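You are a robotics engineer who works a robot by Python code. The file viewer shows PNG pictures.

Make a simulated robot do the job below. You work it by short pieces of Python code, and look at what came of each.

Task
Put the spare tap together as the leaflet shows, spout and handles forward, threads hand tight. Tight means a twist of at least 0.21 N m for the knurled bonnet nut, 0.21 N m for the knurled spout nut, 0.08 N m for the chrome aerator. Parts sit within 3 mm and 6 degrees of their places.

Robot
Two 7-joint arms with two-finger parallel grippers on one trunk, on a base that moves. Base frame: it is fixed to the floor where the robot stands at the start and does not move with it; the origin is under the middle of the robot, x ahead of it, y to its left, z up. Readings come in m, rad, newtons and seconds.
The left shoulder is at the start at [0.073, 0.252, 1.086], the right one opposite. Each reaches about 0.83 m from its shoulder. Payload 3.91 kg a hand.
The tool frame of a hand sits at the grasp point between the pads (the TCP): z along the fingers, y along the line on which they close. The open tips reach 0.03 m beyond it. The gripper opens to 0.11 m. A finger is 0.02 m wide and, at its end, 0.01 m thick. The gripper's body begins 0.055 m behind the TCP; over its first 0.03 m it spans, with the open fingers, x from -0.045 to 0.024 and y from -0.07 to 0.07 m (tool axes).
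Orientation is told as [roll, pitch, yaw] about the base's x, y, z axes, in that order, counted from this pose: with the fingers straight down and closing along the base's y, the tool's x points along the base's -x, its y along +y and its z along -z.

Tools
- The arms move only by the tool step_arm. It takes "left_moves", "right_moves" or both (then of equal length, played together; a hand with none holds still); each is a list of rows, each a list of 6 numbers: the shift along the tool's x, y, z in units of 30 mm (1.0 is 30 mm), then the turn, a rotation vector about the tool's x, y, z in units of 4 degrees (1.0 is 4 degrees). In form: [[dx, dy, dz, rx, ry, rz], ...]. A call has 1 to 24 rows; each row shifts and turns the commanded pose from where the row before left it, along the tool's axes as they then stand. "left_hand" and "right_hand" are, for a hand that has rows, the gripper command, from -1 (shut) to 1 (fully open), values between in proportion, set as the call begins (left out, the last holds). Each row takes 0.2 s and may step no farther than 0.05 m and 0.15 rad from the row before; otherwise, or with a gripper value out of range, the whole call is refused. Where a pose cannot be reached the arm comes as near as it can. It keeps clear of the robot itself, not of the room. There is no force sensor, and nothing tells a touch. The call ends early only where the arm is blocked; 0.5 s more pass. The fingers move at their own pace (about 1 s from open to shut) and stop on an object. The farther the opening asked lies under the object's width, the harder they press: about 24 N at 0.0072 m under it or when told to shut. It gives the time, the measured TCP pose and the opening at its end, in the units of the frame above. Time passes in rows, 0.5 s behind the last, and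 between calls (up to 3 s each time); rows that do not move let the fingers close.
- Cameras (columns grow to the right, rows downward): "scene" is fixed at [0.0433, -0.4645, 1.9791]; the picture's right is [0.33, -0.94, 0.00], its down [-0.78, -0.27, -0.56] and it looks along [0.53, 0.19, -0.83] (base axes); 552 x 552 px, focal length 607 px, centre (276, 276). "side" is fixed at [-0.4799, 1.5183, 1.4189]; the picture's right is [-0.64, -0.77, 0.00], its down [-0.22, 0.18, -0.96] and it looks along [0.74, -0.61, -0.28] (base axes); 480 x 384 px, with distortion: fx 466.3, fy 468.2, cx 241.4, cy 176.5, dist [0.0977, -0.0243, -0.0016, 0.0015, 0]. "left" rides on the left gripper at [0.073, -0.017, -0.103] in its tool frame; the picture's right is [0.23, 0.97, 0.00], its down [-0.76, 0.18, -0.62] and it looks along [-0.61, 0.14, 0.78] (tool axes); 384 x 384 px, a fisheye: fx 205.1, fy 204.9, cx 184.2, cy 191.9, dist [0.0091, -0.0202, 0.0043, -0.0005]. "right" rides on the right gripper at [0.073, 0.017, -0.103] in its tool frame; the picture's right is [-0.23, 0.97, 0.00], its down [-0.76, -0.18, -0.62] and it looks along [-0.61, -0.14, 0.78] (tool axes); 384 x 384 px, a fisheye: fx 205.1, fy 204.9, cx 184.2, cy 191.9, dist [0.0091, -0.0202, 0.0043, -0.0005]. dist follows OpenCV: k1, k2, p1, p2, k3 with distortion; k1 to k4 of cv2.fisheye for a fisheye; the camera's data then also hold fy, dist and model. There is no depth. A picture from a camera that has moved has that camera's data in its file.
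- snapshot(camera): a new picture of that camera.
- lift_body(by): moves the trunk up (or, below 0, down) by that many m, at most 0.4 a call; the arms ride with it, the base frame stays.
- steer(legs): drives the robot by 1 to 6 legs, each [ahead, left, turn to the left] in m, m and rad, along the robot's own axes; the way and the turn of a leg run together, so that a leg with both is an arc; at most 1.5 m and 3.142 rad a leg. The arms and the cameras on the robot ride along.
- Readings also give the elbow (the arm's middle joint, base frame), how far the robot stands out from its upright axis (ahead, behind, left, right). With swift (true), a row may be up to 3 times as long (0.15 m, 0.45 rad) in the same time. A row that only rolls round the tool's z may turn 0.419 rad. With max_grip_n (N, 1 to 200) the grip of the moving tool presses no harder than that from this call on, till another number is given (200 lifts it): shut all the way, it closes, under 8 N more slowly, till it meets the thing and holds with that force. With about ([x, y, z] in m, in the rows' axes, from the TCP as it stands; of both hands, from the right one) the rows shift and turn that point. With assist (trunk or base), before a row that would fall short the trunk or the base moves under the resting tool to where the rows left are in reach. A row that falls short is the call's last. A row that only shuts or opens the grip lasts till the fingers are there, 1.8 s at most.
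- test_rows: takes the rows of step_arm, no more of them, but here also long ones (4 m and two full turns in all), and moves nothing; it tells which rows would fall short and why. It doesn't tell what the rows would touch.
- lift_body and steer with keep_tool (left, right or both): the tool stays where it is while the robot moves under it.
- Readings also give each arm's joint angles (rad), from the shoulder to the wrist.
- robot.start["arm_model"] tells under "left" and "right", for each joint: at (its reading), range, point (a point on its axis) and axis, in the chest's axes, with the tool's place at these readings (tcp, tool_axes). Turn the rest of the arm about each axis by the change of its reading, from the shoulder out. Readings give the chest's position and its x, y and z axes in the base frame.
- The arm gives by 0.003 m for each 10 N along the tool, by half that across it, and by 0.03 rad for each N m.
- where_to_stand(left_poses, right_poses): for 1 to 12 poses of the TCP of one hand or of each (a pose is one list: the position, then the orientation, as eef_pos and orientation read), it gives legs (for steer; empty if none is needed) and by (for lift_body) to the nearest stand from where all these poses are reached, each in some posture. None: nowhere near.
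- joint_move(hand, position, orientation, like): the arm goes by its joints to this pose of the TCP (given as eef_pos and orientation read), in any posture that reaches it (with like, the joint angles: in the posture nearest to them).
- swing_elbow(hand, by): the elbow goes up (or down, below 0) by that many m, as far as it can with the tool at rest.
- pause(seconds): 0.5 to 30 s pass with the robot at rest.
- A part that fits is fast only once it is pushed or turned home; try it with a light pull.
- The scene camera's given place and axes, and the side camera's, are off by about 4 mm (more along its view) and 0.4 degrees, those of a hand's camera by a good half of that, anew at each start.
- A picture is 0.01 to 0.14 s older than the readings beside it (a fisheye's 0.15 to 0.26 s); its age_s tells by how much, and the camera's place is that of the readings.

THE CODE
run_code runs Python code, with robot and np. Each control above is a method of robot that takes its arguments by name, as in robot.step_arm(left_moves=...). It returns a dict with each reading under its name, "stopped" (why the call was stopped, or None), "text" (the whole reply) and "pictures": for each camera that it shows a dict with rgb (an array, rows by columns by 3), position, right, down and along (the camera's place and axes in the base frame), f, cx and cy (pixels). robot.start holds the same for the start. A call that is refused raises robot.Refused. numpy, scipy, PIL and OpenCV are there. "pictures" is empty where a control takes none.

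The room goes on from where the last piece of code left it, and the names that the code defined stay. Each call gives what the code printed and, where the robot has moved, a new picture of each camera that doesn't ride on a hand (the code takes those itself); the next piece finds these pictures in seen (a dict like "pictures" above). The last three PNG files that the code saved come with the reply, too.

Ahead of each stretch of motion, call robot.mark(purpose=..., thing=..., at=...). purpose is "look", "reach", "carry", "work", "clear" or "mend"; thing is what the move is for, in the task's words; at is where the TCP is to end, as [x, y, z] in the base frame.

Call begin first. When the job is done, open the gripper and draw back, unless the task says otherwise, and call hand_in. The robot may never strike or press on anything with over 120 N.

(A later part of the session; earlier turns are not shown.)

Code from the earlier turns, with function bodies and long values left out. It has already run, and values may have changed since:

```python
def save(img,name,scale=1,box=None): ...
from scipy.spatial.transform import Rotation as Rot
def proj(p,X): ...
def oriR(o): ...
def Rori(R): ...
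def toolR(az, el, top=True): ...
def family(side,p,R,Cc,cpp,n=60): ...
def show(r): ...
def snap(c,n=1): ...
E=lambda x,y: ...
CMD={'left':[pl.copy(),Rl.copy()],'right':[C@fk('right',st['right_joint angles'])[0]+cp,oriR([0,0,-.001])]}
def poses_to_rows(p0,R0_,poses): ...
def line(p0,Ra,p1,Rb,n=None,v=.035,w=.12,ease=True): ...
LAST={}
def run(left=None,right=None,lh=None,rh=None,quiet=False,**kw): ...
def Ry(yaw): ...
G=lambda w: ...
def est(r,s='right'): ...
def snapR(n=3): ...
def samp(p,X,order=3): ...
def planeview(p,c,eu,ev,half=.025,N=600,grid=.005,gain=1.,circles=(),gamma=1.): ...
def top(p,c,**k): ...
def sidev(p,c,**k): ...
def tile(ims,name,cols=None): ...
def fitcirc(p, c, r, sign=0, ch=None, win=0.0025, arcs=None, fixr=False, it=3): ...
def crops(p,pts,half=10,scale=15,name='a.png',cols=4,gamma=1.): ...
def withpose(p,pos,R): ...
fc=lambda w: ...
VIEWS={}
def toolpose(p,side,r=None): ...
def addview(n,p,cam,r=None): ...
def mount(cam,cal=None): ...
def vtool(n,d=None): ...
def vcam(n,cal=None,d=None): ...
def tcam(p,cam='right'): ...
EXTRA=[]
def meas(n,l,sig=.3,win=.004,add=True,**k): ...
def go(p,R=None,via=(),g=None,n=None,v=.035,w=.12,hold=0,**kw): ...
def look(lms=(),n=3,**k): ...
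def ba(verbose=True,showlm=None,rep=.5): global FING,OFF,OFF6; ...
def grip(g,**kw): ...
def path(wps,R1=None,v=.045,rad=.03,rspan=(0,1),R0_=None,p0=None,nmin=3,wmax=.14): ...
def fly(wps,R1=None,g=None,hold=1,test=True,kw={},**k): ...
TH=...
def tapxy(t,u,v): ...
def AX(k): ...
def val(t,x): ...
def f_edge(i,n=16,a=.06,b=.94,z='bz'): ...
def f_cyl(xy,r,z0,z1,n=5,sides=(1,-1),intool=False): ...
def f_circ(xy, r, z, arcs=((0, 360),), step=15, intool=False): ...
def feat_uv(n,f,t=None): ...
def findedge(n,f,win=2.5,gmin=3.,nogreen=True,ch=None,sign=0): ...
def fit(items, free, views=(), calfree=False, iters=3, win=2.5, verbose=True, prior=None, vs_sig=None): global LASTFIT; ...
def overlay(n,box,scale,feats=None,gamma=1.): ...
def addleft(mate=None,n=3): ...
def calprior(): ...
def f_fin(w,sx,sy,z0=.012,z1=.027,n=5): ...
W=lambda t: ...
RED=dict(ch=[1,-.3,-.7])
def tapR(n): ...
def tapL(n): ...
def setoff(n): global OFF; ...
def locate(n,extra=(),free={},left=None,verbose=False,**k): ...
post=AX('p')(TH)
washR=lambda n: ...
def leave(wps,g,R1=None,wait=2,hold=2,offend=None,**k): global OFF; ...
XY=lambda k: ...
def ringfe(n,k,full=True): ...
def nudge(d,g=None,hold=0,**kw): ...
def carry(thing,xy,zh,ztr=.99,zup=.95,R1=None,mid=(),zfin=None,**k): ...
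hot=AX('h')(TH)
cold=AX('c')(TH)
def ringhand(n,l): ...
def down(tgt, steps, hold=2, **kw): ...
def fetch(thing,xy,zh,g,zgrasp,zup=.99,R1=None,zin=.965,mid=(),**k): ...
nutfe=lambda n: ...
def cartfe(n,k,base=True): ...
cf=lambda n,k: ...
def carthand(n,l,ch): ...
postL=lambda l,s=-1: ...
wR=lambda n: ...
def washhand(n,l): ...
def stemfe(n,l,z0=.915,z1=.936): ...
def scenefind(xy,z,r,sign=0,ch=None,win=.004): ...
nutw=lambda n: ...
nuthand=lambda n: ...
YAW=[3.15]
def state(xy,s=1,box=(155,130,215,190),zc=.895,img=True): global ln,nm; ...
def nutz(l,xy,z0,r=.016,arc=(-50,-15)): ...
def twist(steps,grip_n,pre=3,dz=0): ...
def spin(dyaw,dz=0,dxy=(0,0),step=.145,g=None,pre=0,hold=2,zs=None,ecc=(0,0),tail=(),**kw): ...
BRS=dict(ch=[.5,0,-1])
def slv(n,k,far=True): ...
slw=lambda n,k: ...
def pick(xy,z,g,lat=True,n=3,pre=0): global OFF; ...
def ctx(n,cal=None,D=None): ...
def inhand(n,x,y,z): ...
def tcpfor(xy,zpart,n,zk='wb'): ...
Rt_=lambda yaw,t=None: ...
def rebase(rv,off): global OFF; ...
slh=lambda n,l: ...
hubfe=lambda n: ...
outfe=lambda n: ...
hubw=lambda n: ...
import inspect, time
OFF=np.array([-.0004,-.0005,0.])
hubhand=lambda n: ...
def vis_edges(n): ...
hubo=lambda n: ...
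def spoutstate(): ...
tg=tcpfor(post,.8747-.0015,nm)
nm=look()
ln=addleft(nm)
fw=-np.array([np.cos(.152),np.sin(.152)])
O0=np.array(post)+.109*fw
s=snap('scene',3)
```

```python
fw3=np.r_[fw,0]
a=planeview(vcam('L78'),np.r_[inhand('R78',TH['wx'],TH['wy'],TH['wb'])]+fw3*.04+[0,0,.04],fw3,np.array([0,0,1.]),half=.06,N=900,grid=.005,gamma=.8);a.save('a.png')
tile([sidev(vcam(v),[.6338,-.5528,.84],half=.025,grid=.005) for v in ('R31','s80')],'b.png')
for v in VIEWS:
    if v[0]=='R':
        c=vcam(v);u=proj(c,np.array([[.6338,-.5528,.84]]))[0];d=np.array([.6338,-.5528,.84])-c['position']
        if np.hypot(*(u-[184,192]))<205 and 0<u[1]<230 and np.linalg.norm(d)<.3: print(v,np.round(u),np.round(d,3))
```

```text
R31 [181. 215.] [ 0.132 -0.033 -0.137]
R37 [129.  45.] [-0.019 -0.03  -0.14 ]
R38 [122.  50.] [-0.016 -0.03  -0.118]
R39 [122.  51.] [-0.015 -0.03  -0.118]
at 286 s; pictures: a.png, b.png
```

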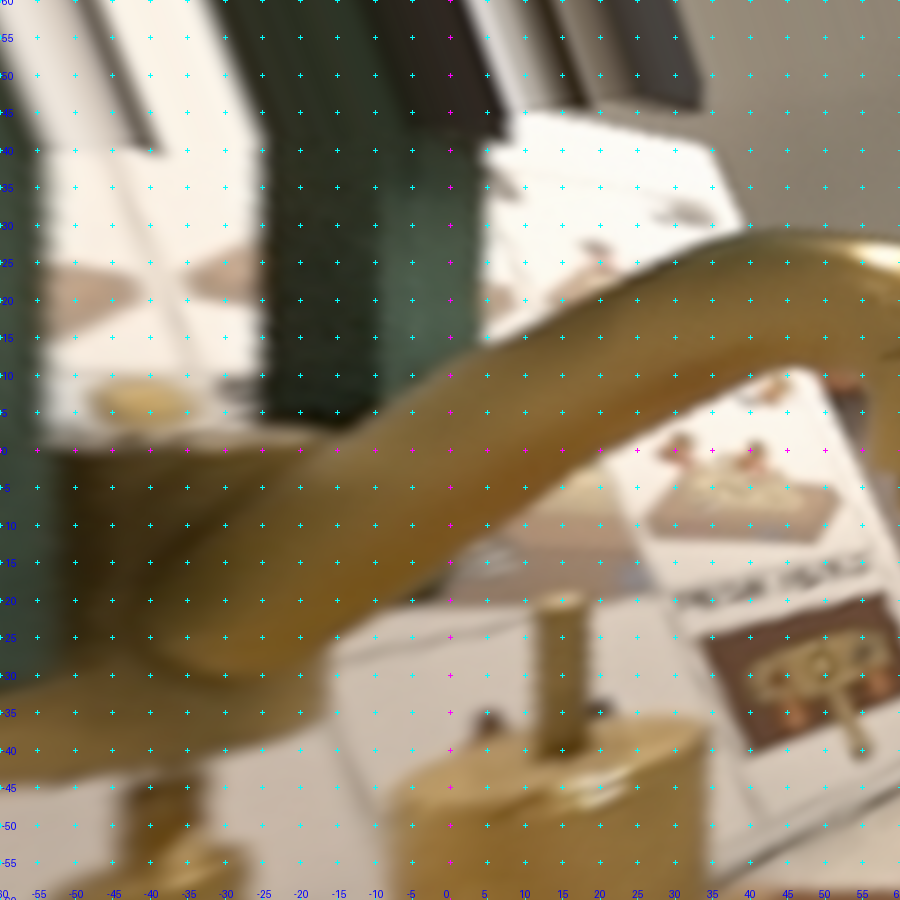

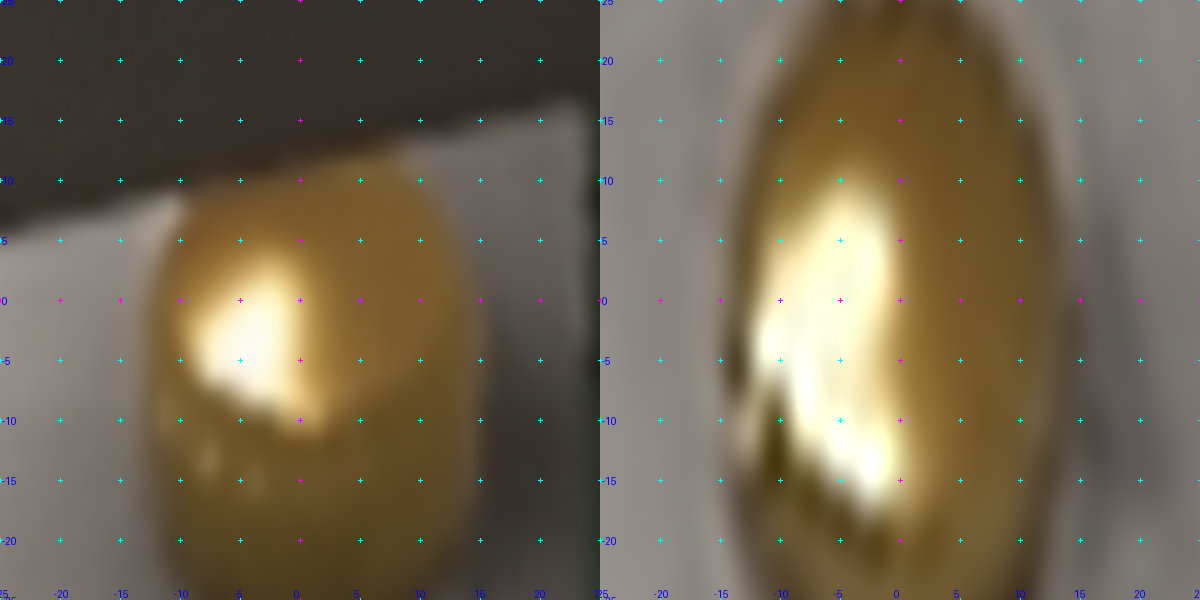

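```python
DN=np.array([.6338,-.5528])
robot.mark(purpose='clear',thing='spout',at=[.686,.1915,.99])
c=CMD['right'][0]+OFF
# open in place first (narrow gap to the sleeves), easing the push
OFFM=np.array([-.0015,-.0002,.0005])
r=fetch('spout nut',DN,.889,G(.0355),.8615,zup=1.0,R1=Ry(0.),zin=.96,mid=[[0.665,-0.05,1.0]],hold=3,rspan=(.15,.9))
nm=look();save(VIEWS[nm]['p']['rgb'],'a.png',3)
ln=addleft();save(VIEWS[ln]['p']['rgb'],'b.png',3)
```

```text
right t 291.0 pos [0.6338, -0.5538, 0.8896] err mm [-1.5 -1.2  1.1] rot mrad [-4. -1.  2.] w 0.0359 q [ 2.05  2.19 -1.57  1.79  1.59 -1.52  0.09] elb [0.323, -0.5521, 1.095]
right t 291.7 pos [0.6339, -0.554, 0.8895] err mm [-1.4 -1.4  1. ] rot mrad [-4. -1.  2.] w 0.0359 q [ 2.05  2.19 -1.57  1.79  1.59 -1.52  0.09] elb [0.323, -0.5521, 1.095]
at 292 s; pictures: scene, side, a.png, b.png
```

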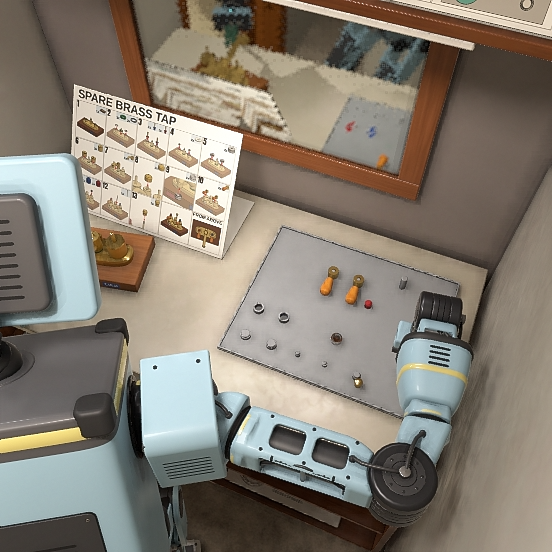

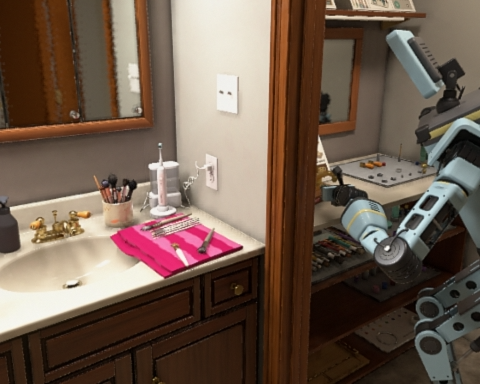

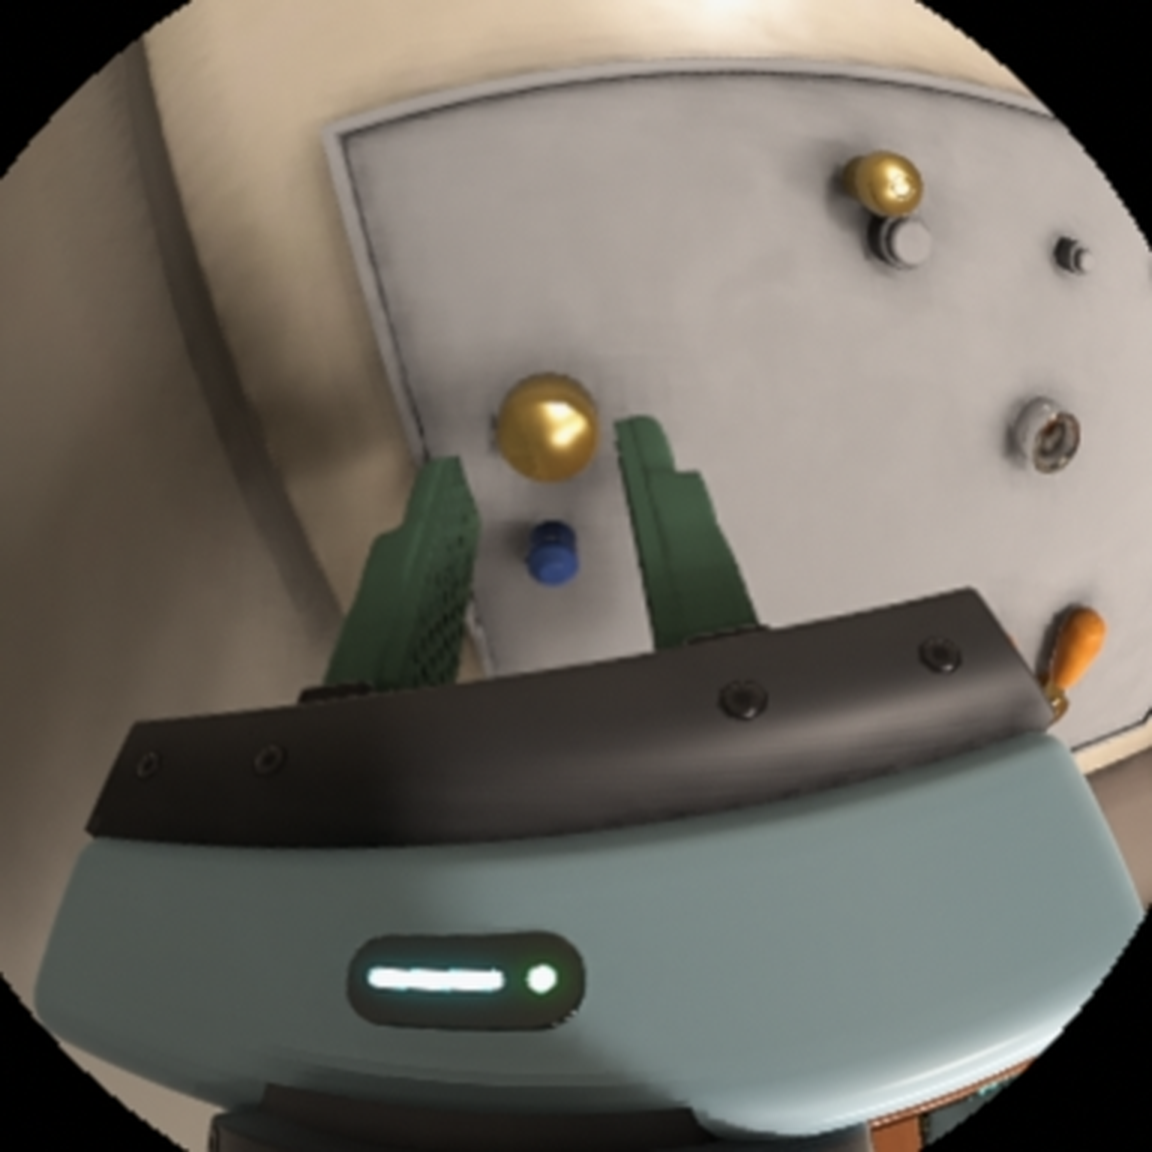

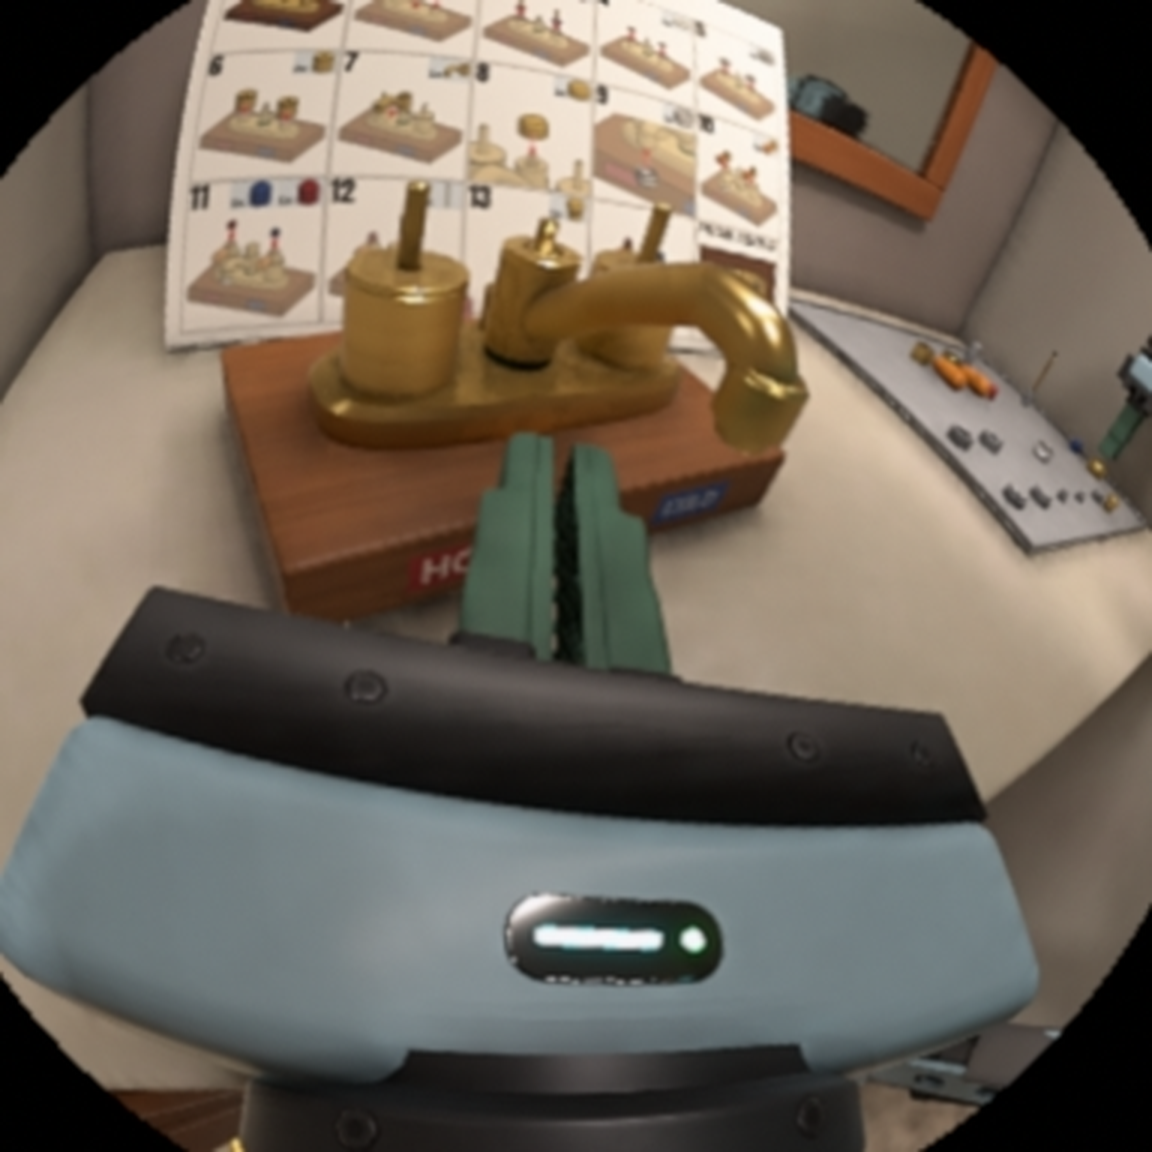

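```python
TH.update(Dx=.6338,Dy=-.5528,dr=.0137,dzc=.8405,db=.8275)
nD=nm
it=[(nm,f_circ(XY('D'),'dr','db',[(-70,70)]),.2,BRS),(nm,f_cyl(XY('D'),'dr',.829,.838,n=3),.25,BRS),('R31',f_cyl(XY('D'),'dr',.829,.838,n=4),.3,BRS),('R31',f_circ(XY('D'),'dr','db',[(-60,60)]),.3,BRS),
    ('R38',f_circ(XY('D'),'dr','dzc',[(100,260)]),.3,BRS)]
fit(it,dict(Dx=.003,Dy=.003,dr=.001,dzc=.003),['R31','R38'],win=3)
tile([overlay(nm,(155,115,215,170),10),overlay('R31',(150,185,210,240),10),overlay('R38',(92,22,152,77),10)],'a.png')
tile([sidev(vcam(nm),[TH['Dx'],TH['Dy'],.84],half=.025,grid=.005),sidev(vcam(ln),[TH['Dx'],TH['Dy'],.84],half=.025,grid=.005)],'b.png')
```

```text
R81:10/0.11 R81:6/0.44 R31:8/0.27 R31:9/0.26 R38:11/0.14
{'Dx': '633.1±0.1', 'Dy': '-552.5±0.1', 'dr': '13.5±0.1', 'dzc': '841.7±1.2'}
R31 [-0.   0.8  0.2  0.1 -0.   0.1]
R38 [-0.3  0.2 -0.   0.   0.  -0. ]
at 292 s; pictures: a.png, b.png
```

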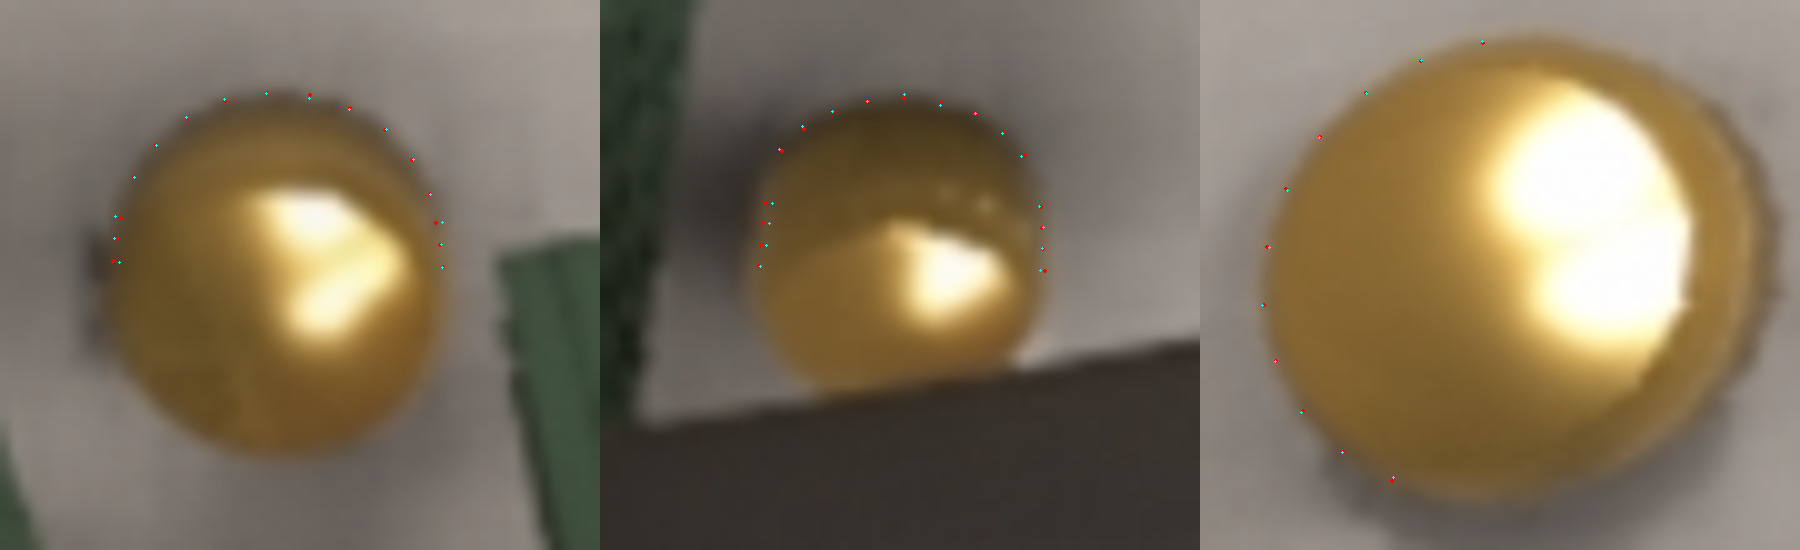

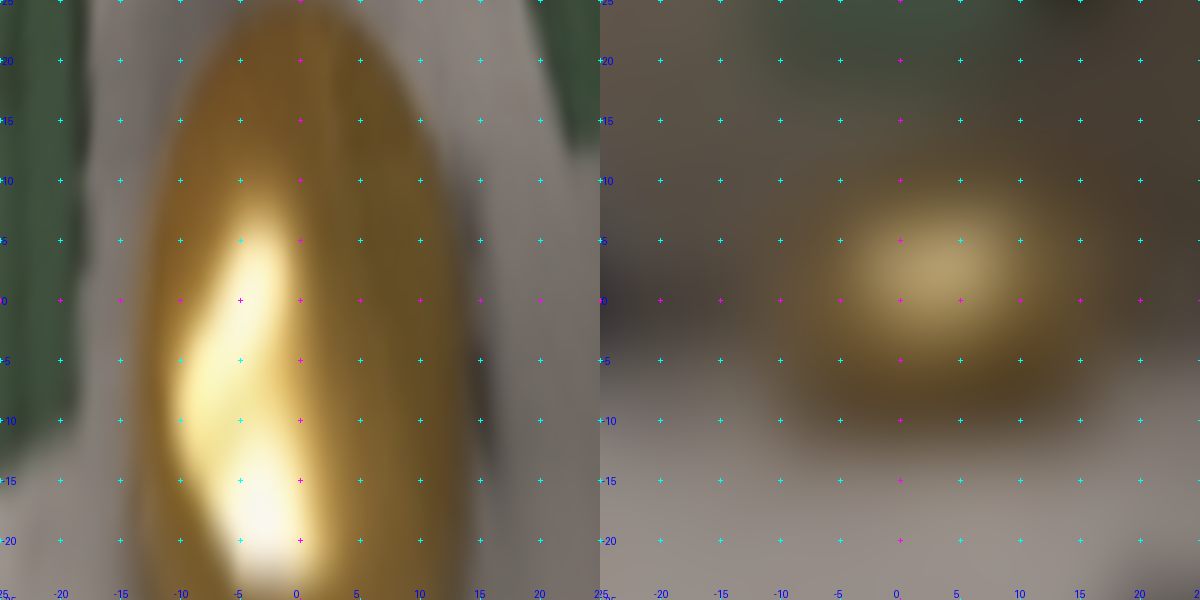

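```python
DN=np.array([TH['Dx'],TH['Dy']])
setoff(nm);print(OFF)
ps=line(*CMD['right'],np.r_[DN,.861]-OFF,CMD['right'][1],n=3);run(right=ps)
nudge([0,0,0],g=-1,max_grip_n=14)
nm=look()
TH.update(wx=0,wy=0,wr=.0135,wb=vtool(nm)[0][2]-.8275);TH['wt']=TH['wb']-.014
domehand=lambda n:[(n,f_circ(W,'wr','wb',[(-60,60)],intool=True),.2,BRS),(n,f_circ(W,'wr','wt',[(125,235)],intool=True),.3,BRS)]
fit(domehand(nm),dict(wx=.003,wy=.002,wb=.0005,wt=.002),[],win=3)
print(inhand(nm,TH['wx'],TH['wy'],TH['wb']))
overlay(nm,(150,115,220,185),12).save('a.png');nG=nm
```

```text
[-0.0015 -0.0007  0.0006]
right t 292.7 pos [0.6326, -0.5535, 0.8618] err mm [-1.9 -1.7  1.4] rot mrad [-4.  1.  2.] w 0.0359 q [ 2.07  2.18 -1.65  1.79  1.56 -1.46  0.1 ] elb [0.3262, -0.5514, 1.0887]
right t 293.7 pos [0.6324, -0.5535, 0.8619] err mm [-2.1 -1.7  1.5] rot mrad [-5.  0. -6.] w 0.0274 q [ 2.07  2.18 -1.65  1.79  1.56 -1.46  0.11] elb [0.3267, -0.5511, 1.0882]
 R82:8/0.18 R82:8/0.25
{'wx': '-0.3±0.2', 'wy': '0.0±0.1', 'wb': '33.8±0.5', 'wt': '19.2±0.4'}
[ 0.6325 -0.5531  0.8274]
at 294 s; pictures: scene, side, a.png
```

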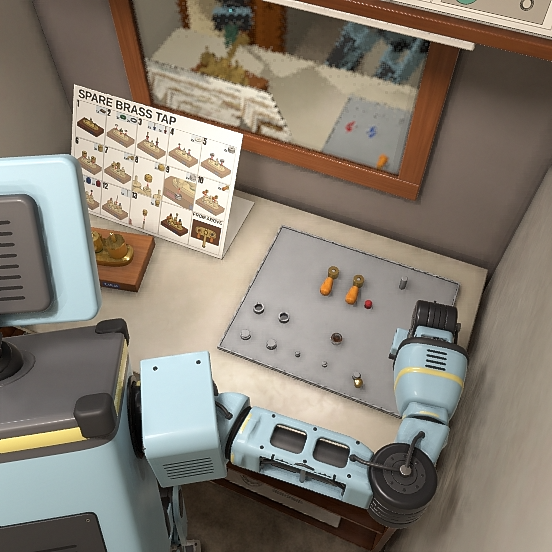

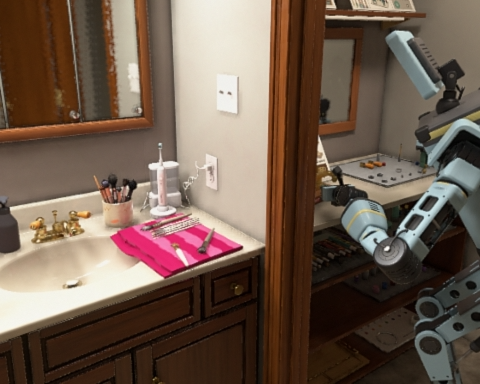

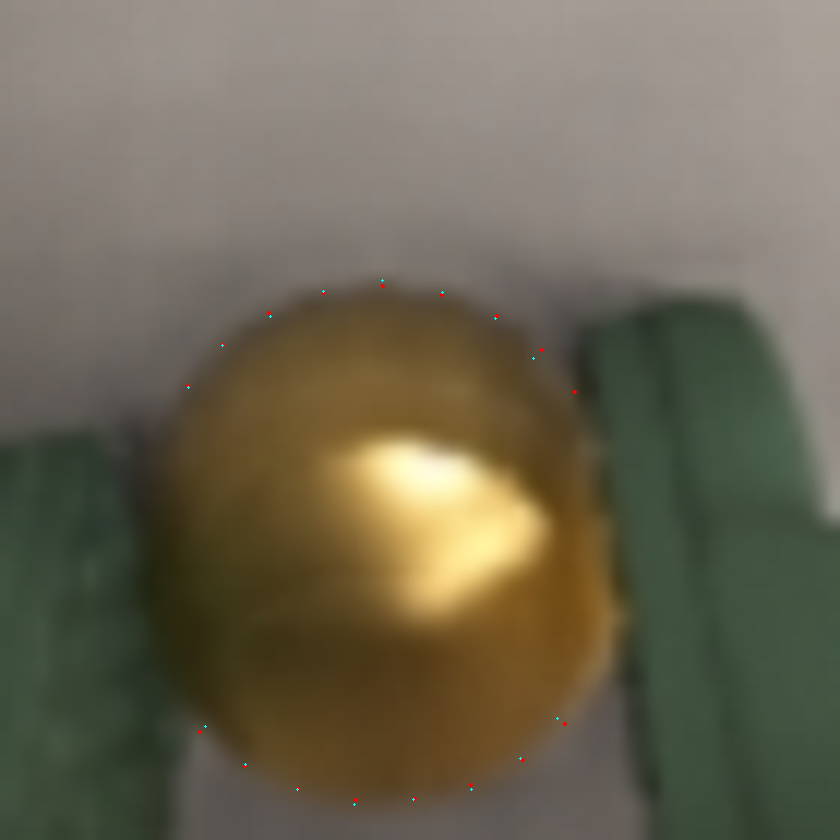

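```python
YN=2.69;Rp=Ry(YN);setoff(nG)
tgt=np.r_[post,0.933]-Rp@[TH['wx'],TH['wy'],TH['wb']];print(tgt)
OFFT=np.array([-.0005,-.0002,.0003])
c=CMD['right'][0]+OFF
wps=[[c[0],c[1]+.004,.93],[.66,-.2,1.0],[tgt[0],tgt[1]-.01,1.0],tgt]
ps=path(wps,Rp,rad=.04,rspan=(.1,.97),wmax=.148,v=.048);print(len(ps))
for p,R in ps[::2]: print(np.round(p,3),np.round(p+R@[.1,.017,-.103],3))
print(robot.test_rows(right_moves=[[0,0,.01,0,0,.41/np.radians(4)]])['text'][:300])
```

```text
[0.6874 0.1916 0.9668]
24
[ 0.635 -0.551  0.871] [ 0.535 -0.534  0.974]
[ 0.636 -0.535  0.925] [ 0.536 -0.518  1.028]
[ 0.641 -0.463  0.946] [ 0.54  -0.47   1.049]
[ 0.647 -0.387  0.961] [ 0.552 -0.423  1.064]
[ 0.653 -0.312  0.976] [ 0.572 -0.373  1.079]
[ 0.659 -0.237  0.992] [ 0.599 -0.319  1.095]
[ 0.665 -0.161  0.999] [ 0.63  -0.256  1.102]
[ 0.67  -0.084  0.999] [ 0.664 -0.186  1.102]
[ 0.676 -0.008  0.999] [ 0.698 -0.107  1.102]
[0.681 0.069 0.999] [ 0.731 -0.019  1.102]
[0.687 0.146 0.999] [0.76  0.075 1.102]
[0.69  0.19  0.975] [0.772 0.131 1.078]
every row is in reach
at 294 s; pictures: scene, side
```

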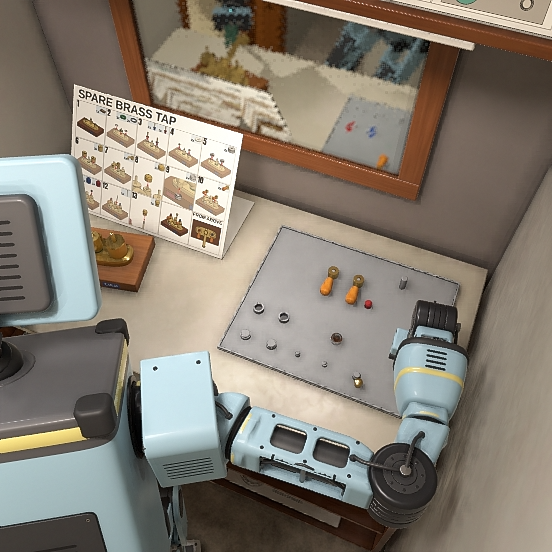

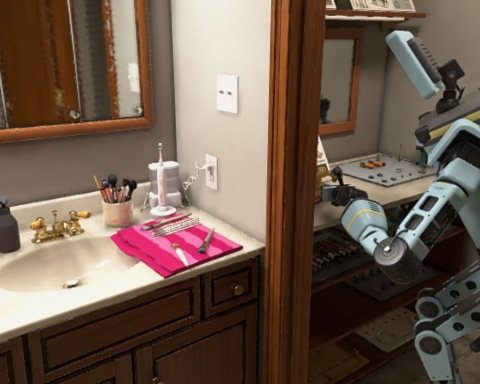

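```python
robot.mark(purpose='carry',thing='spout nut',at=[.6873,.1917,.9555])
r=leave(wps,None,R1=Rp,wait=0,hold=0,offend=OFFT,rad=.04,rspan=(.1,.97),wmax=.148,v=.048)
YAW[0]=YN
time.sleep(.5)
nm=look();ln=addleft(nm)
save(VIEWS[nm]['p']['rgb'],'a.png',3);sidev(vcam(ln),np.r_[post,.925],half=.03,grid=.005,gamma=.8).save('b.png')
print(VIEWS[nm]['tp'])
```

```text
right t 299.0 pos [0.6872, 0.1909, 0.9658] err mm [-0.7 -0.9 -0.7] rot mrad [-2. -6. -4.] w 0.0273 q [ 2.17  0.26 -1.44  1.31  1.59 -1.73 -1.14] elb [0.6526, -0.1119, 1.11]
[0.6878 0.1913 0.9652]
at 299 s; pictures: scene, side, a.png, b.png
```

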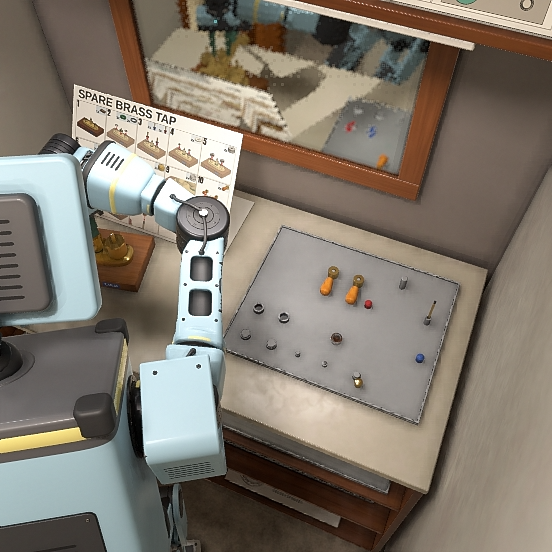

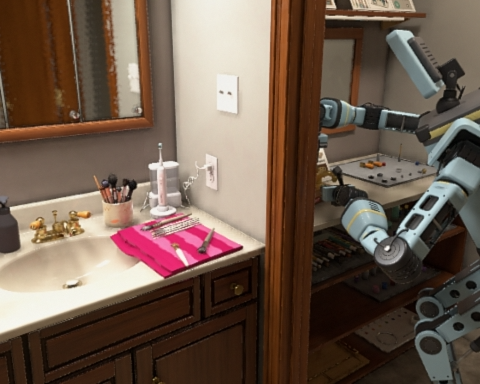

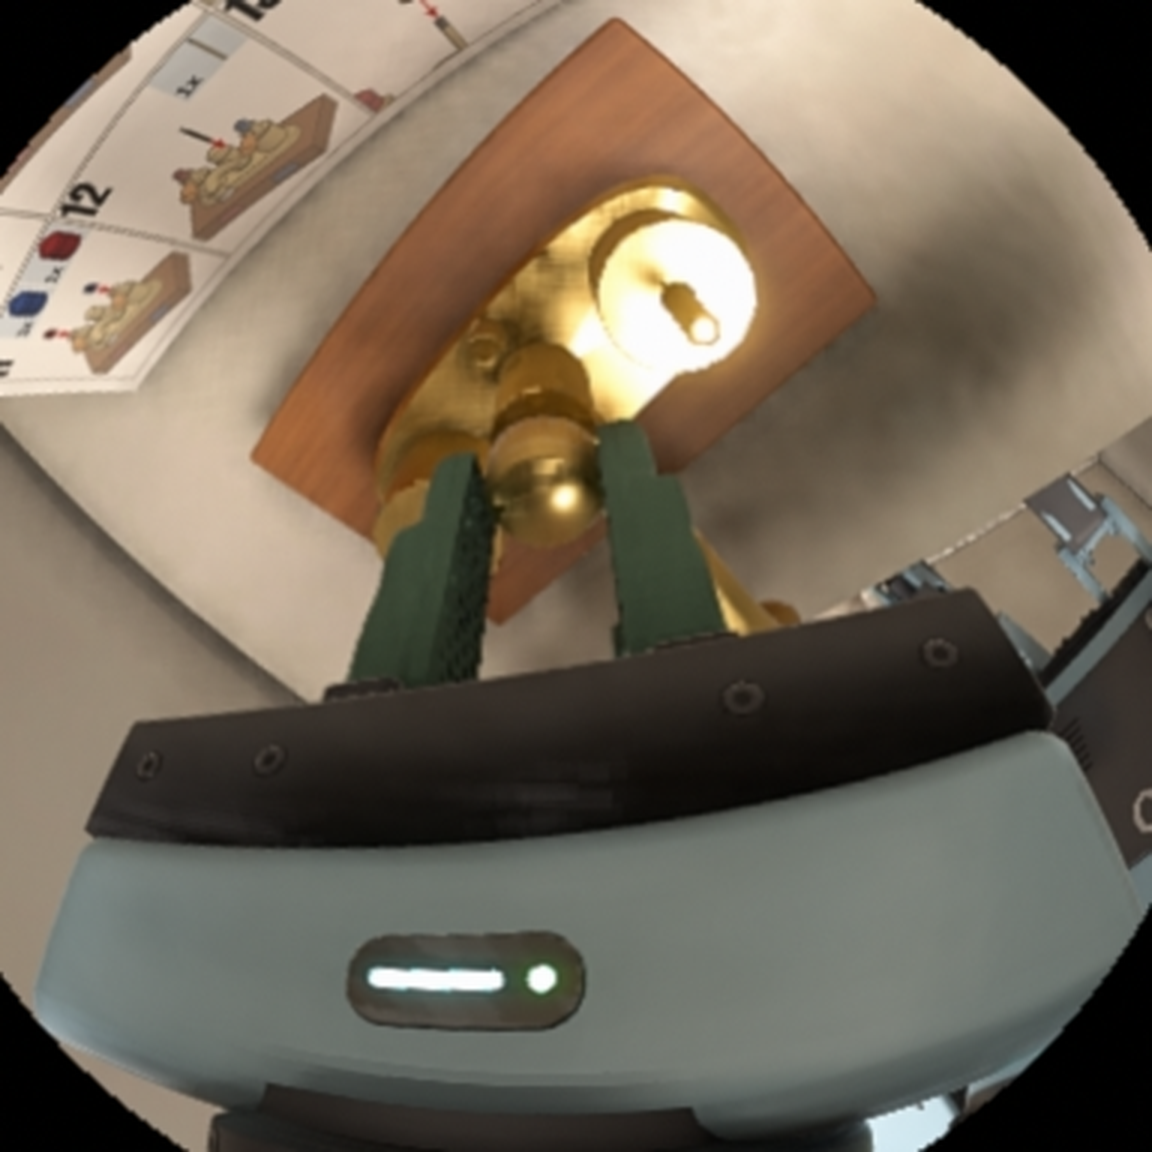

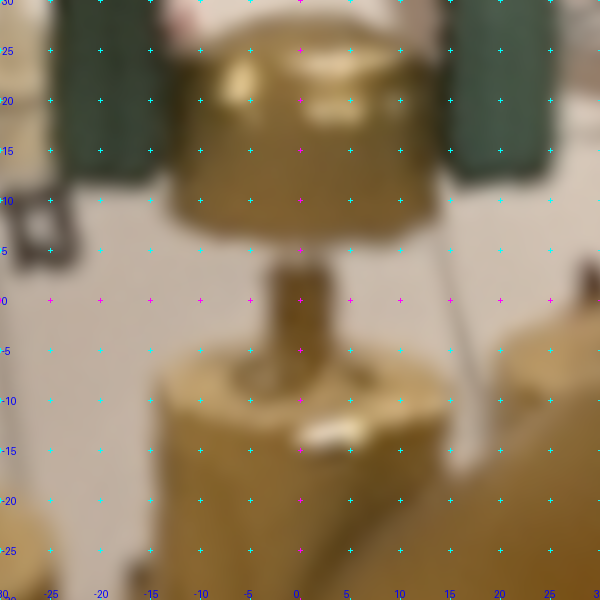

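```python
def occl(n,P):
    # crude test: is world point P hidden by the fingers or the tap parts as seen in view n
    c=vcam(n);o=c['position'];tp,tR=vtool(n);w=VIEWS[n].get('w',LAST['right_width'])
    t=np.linspace(.05,.97,120)[:,None];X=o+(np.array(P)-o)*t;L=(X-tp)@tR
    if ((np.abs(L[:,0])<.012)&(np.abs(L[:,1])>w/2-.002)&(np.abs(L[:,1])<w/2+.018)&(L[:,2]<.032)).any(): return True
    if ((L[:,0]<.026)&(L[:,0]>-.046)&(np.abs(L[:,1])<.072)&(L[:,2]<-.053)).any(): return True
    for xy,r,z0,z1 in [(hot,.023,.86,.913),(cold,.023,.86,.913),(post,.017,.86,.96),(hot,.006,.9,.943),(cold,.006,.9,.943)]+EXTRA:
        if ((np.linalg.norm(X[:,:2]-xy,axis=1)<r)&(X[:,2]>z0)&(X[:,2]<z1)).any(): return True
    u=(X[:,:2]-post)@fw;v=(X[:,:2]-post)@[-fw[1],fw[0]]
    if ((u>0)&(u<.122)&(np.abs(v)<.013)&(X[:,2]<.95)&(X[:,2]>.88)).any(): return True
    if ((np.abs(u)<.034)&(np.abs(v)<.082)&(X[:,2]<.872)).any(): return True
    return False
EXTRA=[]
def edges_vis(n,sig=.3,N=18):
    out=[]
    for i in range(4):
        f=f_edge(i,n=N,a=.04,b=.96);P,T=f(TH,None,None);k=np.array([not occl(n,p) for p in P])
        if k.sum()>1: out.append((n,(lambda f,k:lambda t,c,tl:tuple(a[k] for a in f(t,c,tl)))(f,k),sig,RED))
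    return out
def loc2(n,l=None,extra=(),free={},verbose=True):
    fit(edges_vis(n)+(tapL(l) if l else [])+list(extra),free,[n]+([l] if l else []),verbose=verbose)
    tp,tR=vtool(n);setoff(n);print(n,'tool',tp,'ori',np.round(Rori(tR),4),'off',np.round(OFF*1000,1));return tp,tR
loc2(nm,ln,domehand(nm),dict(wx=.0003,wy=.0003))
print('nut bottom',inhand(nm,TH['wx'],TH['wy'],TH['wb']))
overlay(nm,(60,0,320,220),5).save('a.png')
```

```text
R83:10/0.17 R83:8/0.08 R83:18/0.13 R83:18/0.05 L83:5/0.32 L83:5/0.09 L83:10/0.21 L83:4/0.03 L83:4/0.07 R83:9/0.16 R83:4/0.48
{'wx': '0.2±0.1', 'wy': '-0.0±0.1'}
R83 [-0.7 -0.3  2.2 -0.   0.3  1.8]
L83 [ 0.1  0.3 -0.4  0.2  0.3  0.2]
R83 tool [0.6872 0.191  0.9674] ori [-0.0002  0.0064  2.6875] off [-0.7 -0.7  0.9]
nut bottom [0.6876 0.1909 0.9336]
at 299 s; pictures: a.png
```

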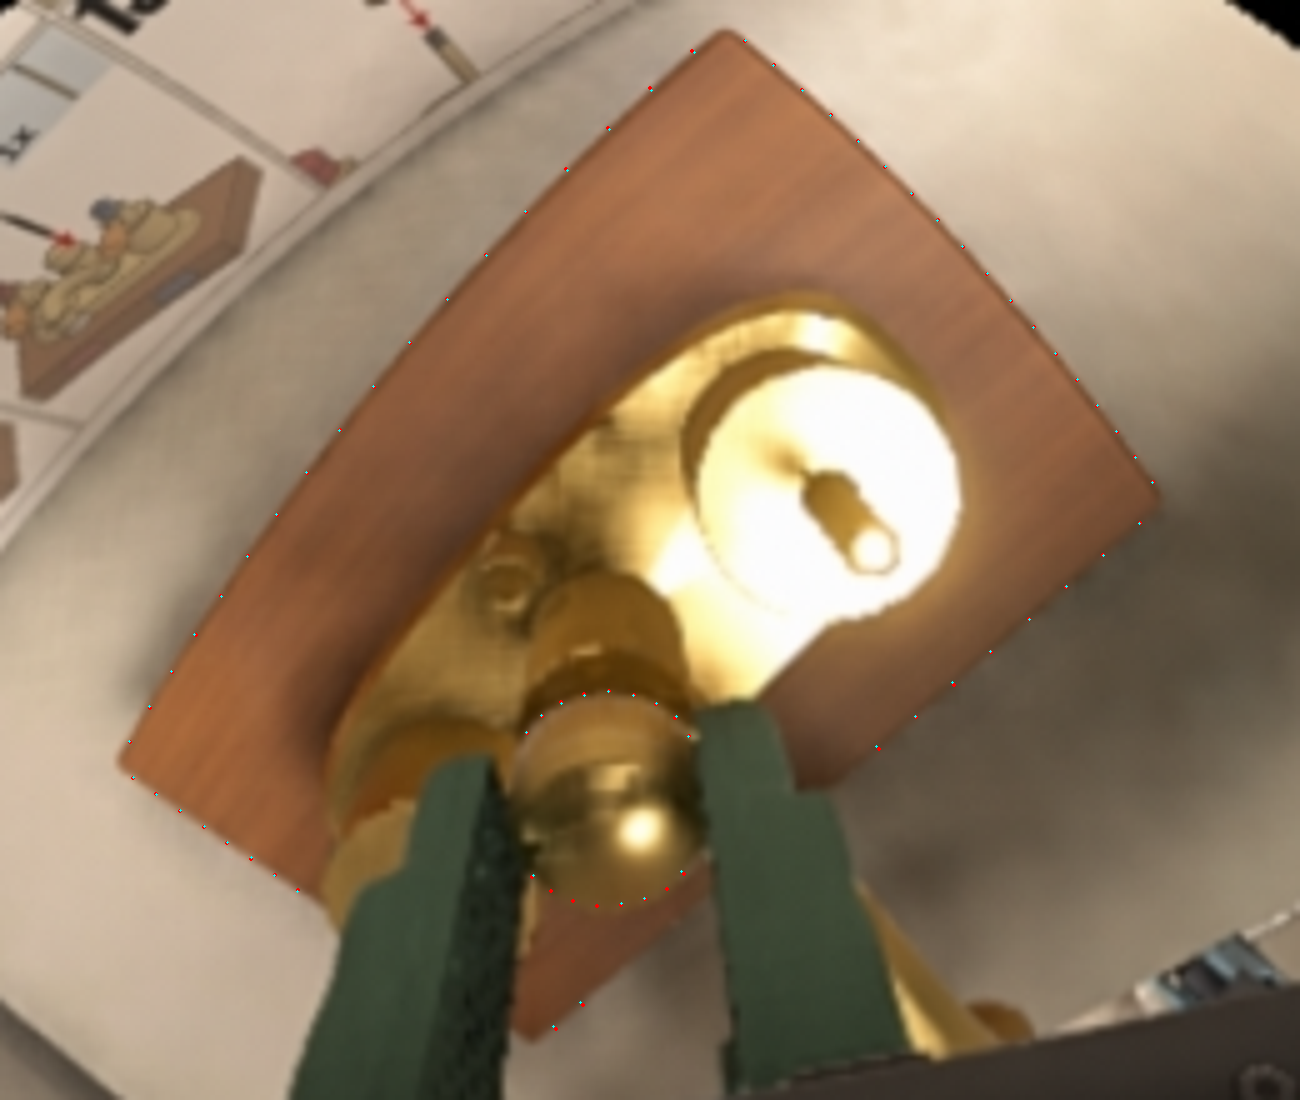

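```python
TH['wx']=0.;OFF[2]=0.
tg=np.r_[post+[.0001,-.0001],.924+TH['wb']]
down(tg,[.005,.002,0],hold=2)
def nstate(free=True,img=True):
    global nm,ln
    nm=look();ln=addleft(nm)
    tp,tR=loc2(nm,ln,domehand(nm)[:1] if free else [],dict(wb=.0003) if free else {},verbose=False)
    lag=Rot.from_matrix(tR@CMD['right'][1].T).as_rotvec()[2];lag2=Rot.from_matrix(oriR(LAST['right_orientation'])@CMD['right'][1].T).as_rotvec()[2]
    print('yaw %.2f lag mrad vision %.1f reading %.1f'%(YAW[0],lag*1000,lag2*1000),'wb',round(TH['wb'],4),'nut bottom',inhand(nm,TH['wx'],TH['wy'],TH['wb']))
    if img: tile([overlay(nm,(150,115,220,185),600/70 and 9,[i[1] for i in domehand(nm)]).resize((600,600)),sidev(vcam(ln),np.r_[post,.925],half=.03,grid=.005,gamma=.8),sidev(vcam(ln),np.r_[O0,.915],half=.03,grid=.005,gamma=.8)],'a.png')
nstate()
```

```text
right t 300.1 pos [0.6877, 0.191, 0.9579] err mm [-0.3 -1.3  0.1] rot mrad [-2. -6. -5.] w 0.0273 q [ 2.16  0.26 -1.45  1.31  1.58 -1.72 -1.13] elb [0.6529, -0.1113, 1.1071]
R84 tool [0.6871 0.1915 0.9576] ori [0.0004 0.0062 2.6867] off [-0.9 -0.7 -0.2]
yaw 2.69 lag mrad vision -3.3 reading -5.0 wb 0.0342 nut bottom [0.6873 0.1914 0.9234]
at 300 s; pictures: scene, side, a.png
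```

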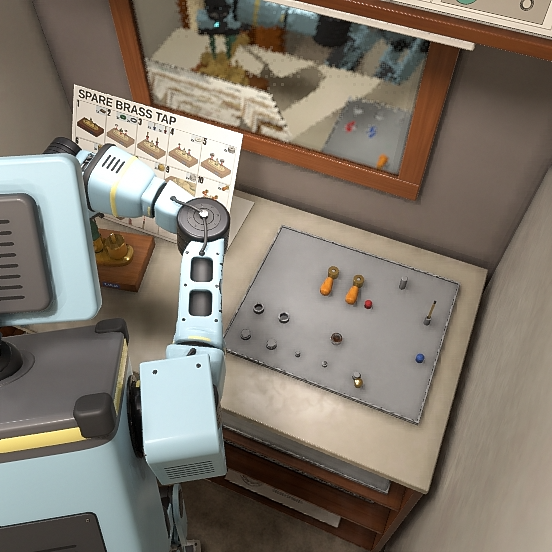

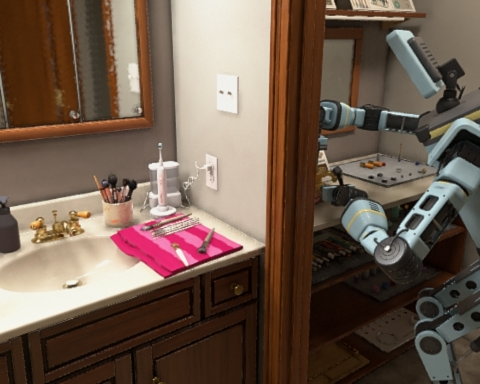

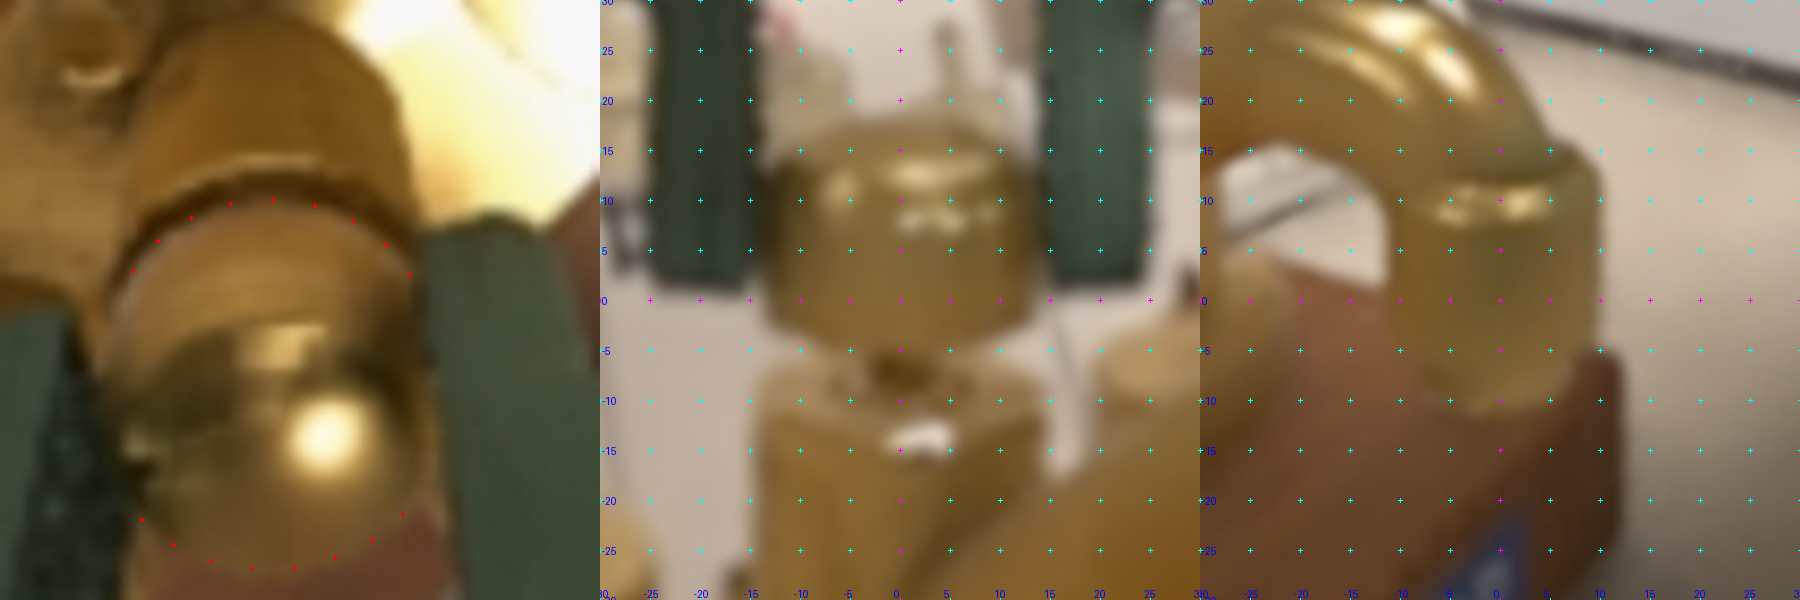

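```python
robot.mark(purpose='work',thing='spout nut',at=[.6873,.1917,.95])
spin(4.29-YAW[0],dz=-.005,step=.41,hold=2,dxy=(0,.0002))
nstate()
```

```text
right t 301.4 pos [0.6864, 0.1915, 0.9544] err mm [-1.6 -1.   1.6] rot mrad [3. 1. 1.] w 0.0273 q [ 2.16  0.26 -1.44  1.32  1.58 -1.72 -2.74] elb [0.6503, -0.1109, 1.0994]
R85 tool [0.6885 0.1905 0.9544] ori [ 0.0003  0.003  -1.9944] off [ 0.5 -2.   1.6]
yaw 4.29 lag mrad vision -1.3 reading 1.2 wb 0.0351 nut bottom [0.6886 0.1906 0.9194]
at 301 s; pictures: scene, side, a.png
```

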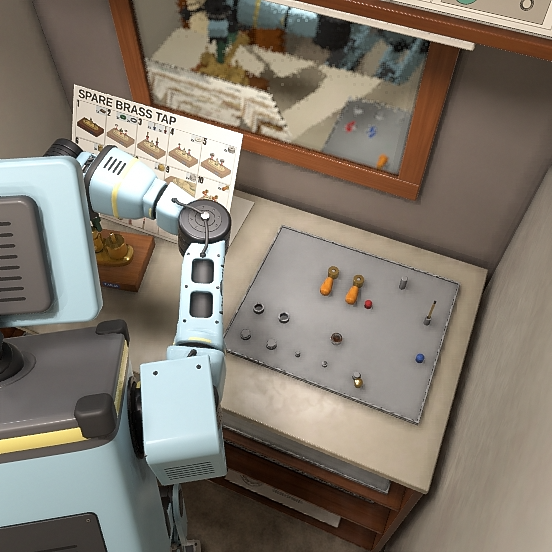

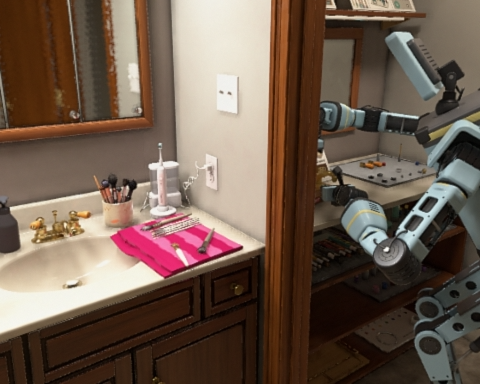

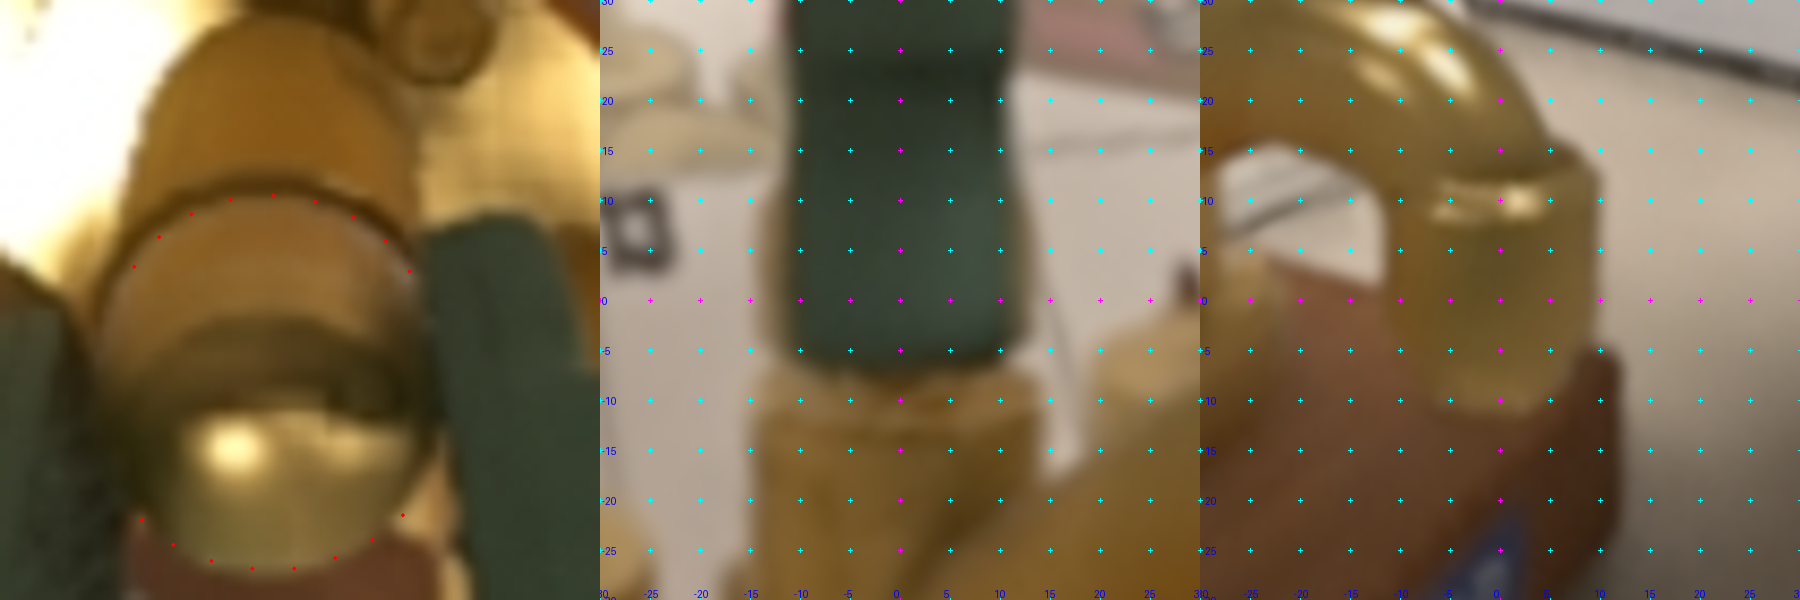

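```python
TH['wb']=.034
spin(-1.38-YAW[0],dz=-.0013,step=.41,hold=2)
nstate(free=False)
```

```text
right t 304.7 pos [0.6882, 0.192, 0.9519] err mm [ 0.2 -0.5  0.4] rot mrad [-1. -1. -4.] w 0.0267 q [ 2.14  0.26 -1.46  1.31  1.58 -1.7   2.93] elb [0.6501, -0.1104, 1.1023]
R86 tool [0.6869 0.1915 0.952 ] ori [-0.0005  0.0002 -1.3807] off [-1.1 -1.   0.5]
yaw -1.38 lag mrad vision -0.7 reading -4.0 wb 0.034 nut bottom [0.6868 0.1915 0.918 ]
at 305 s; pictures: scene, side, a.png
```

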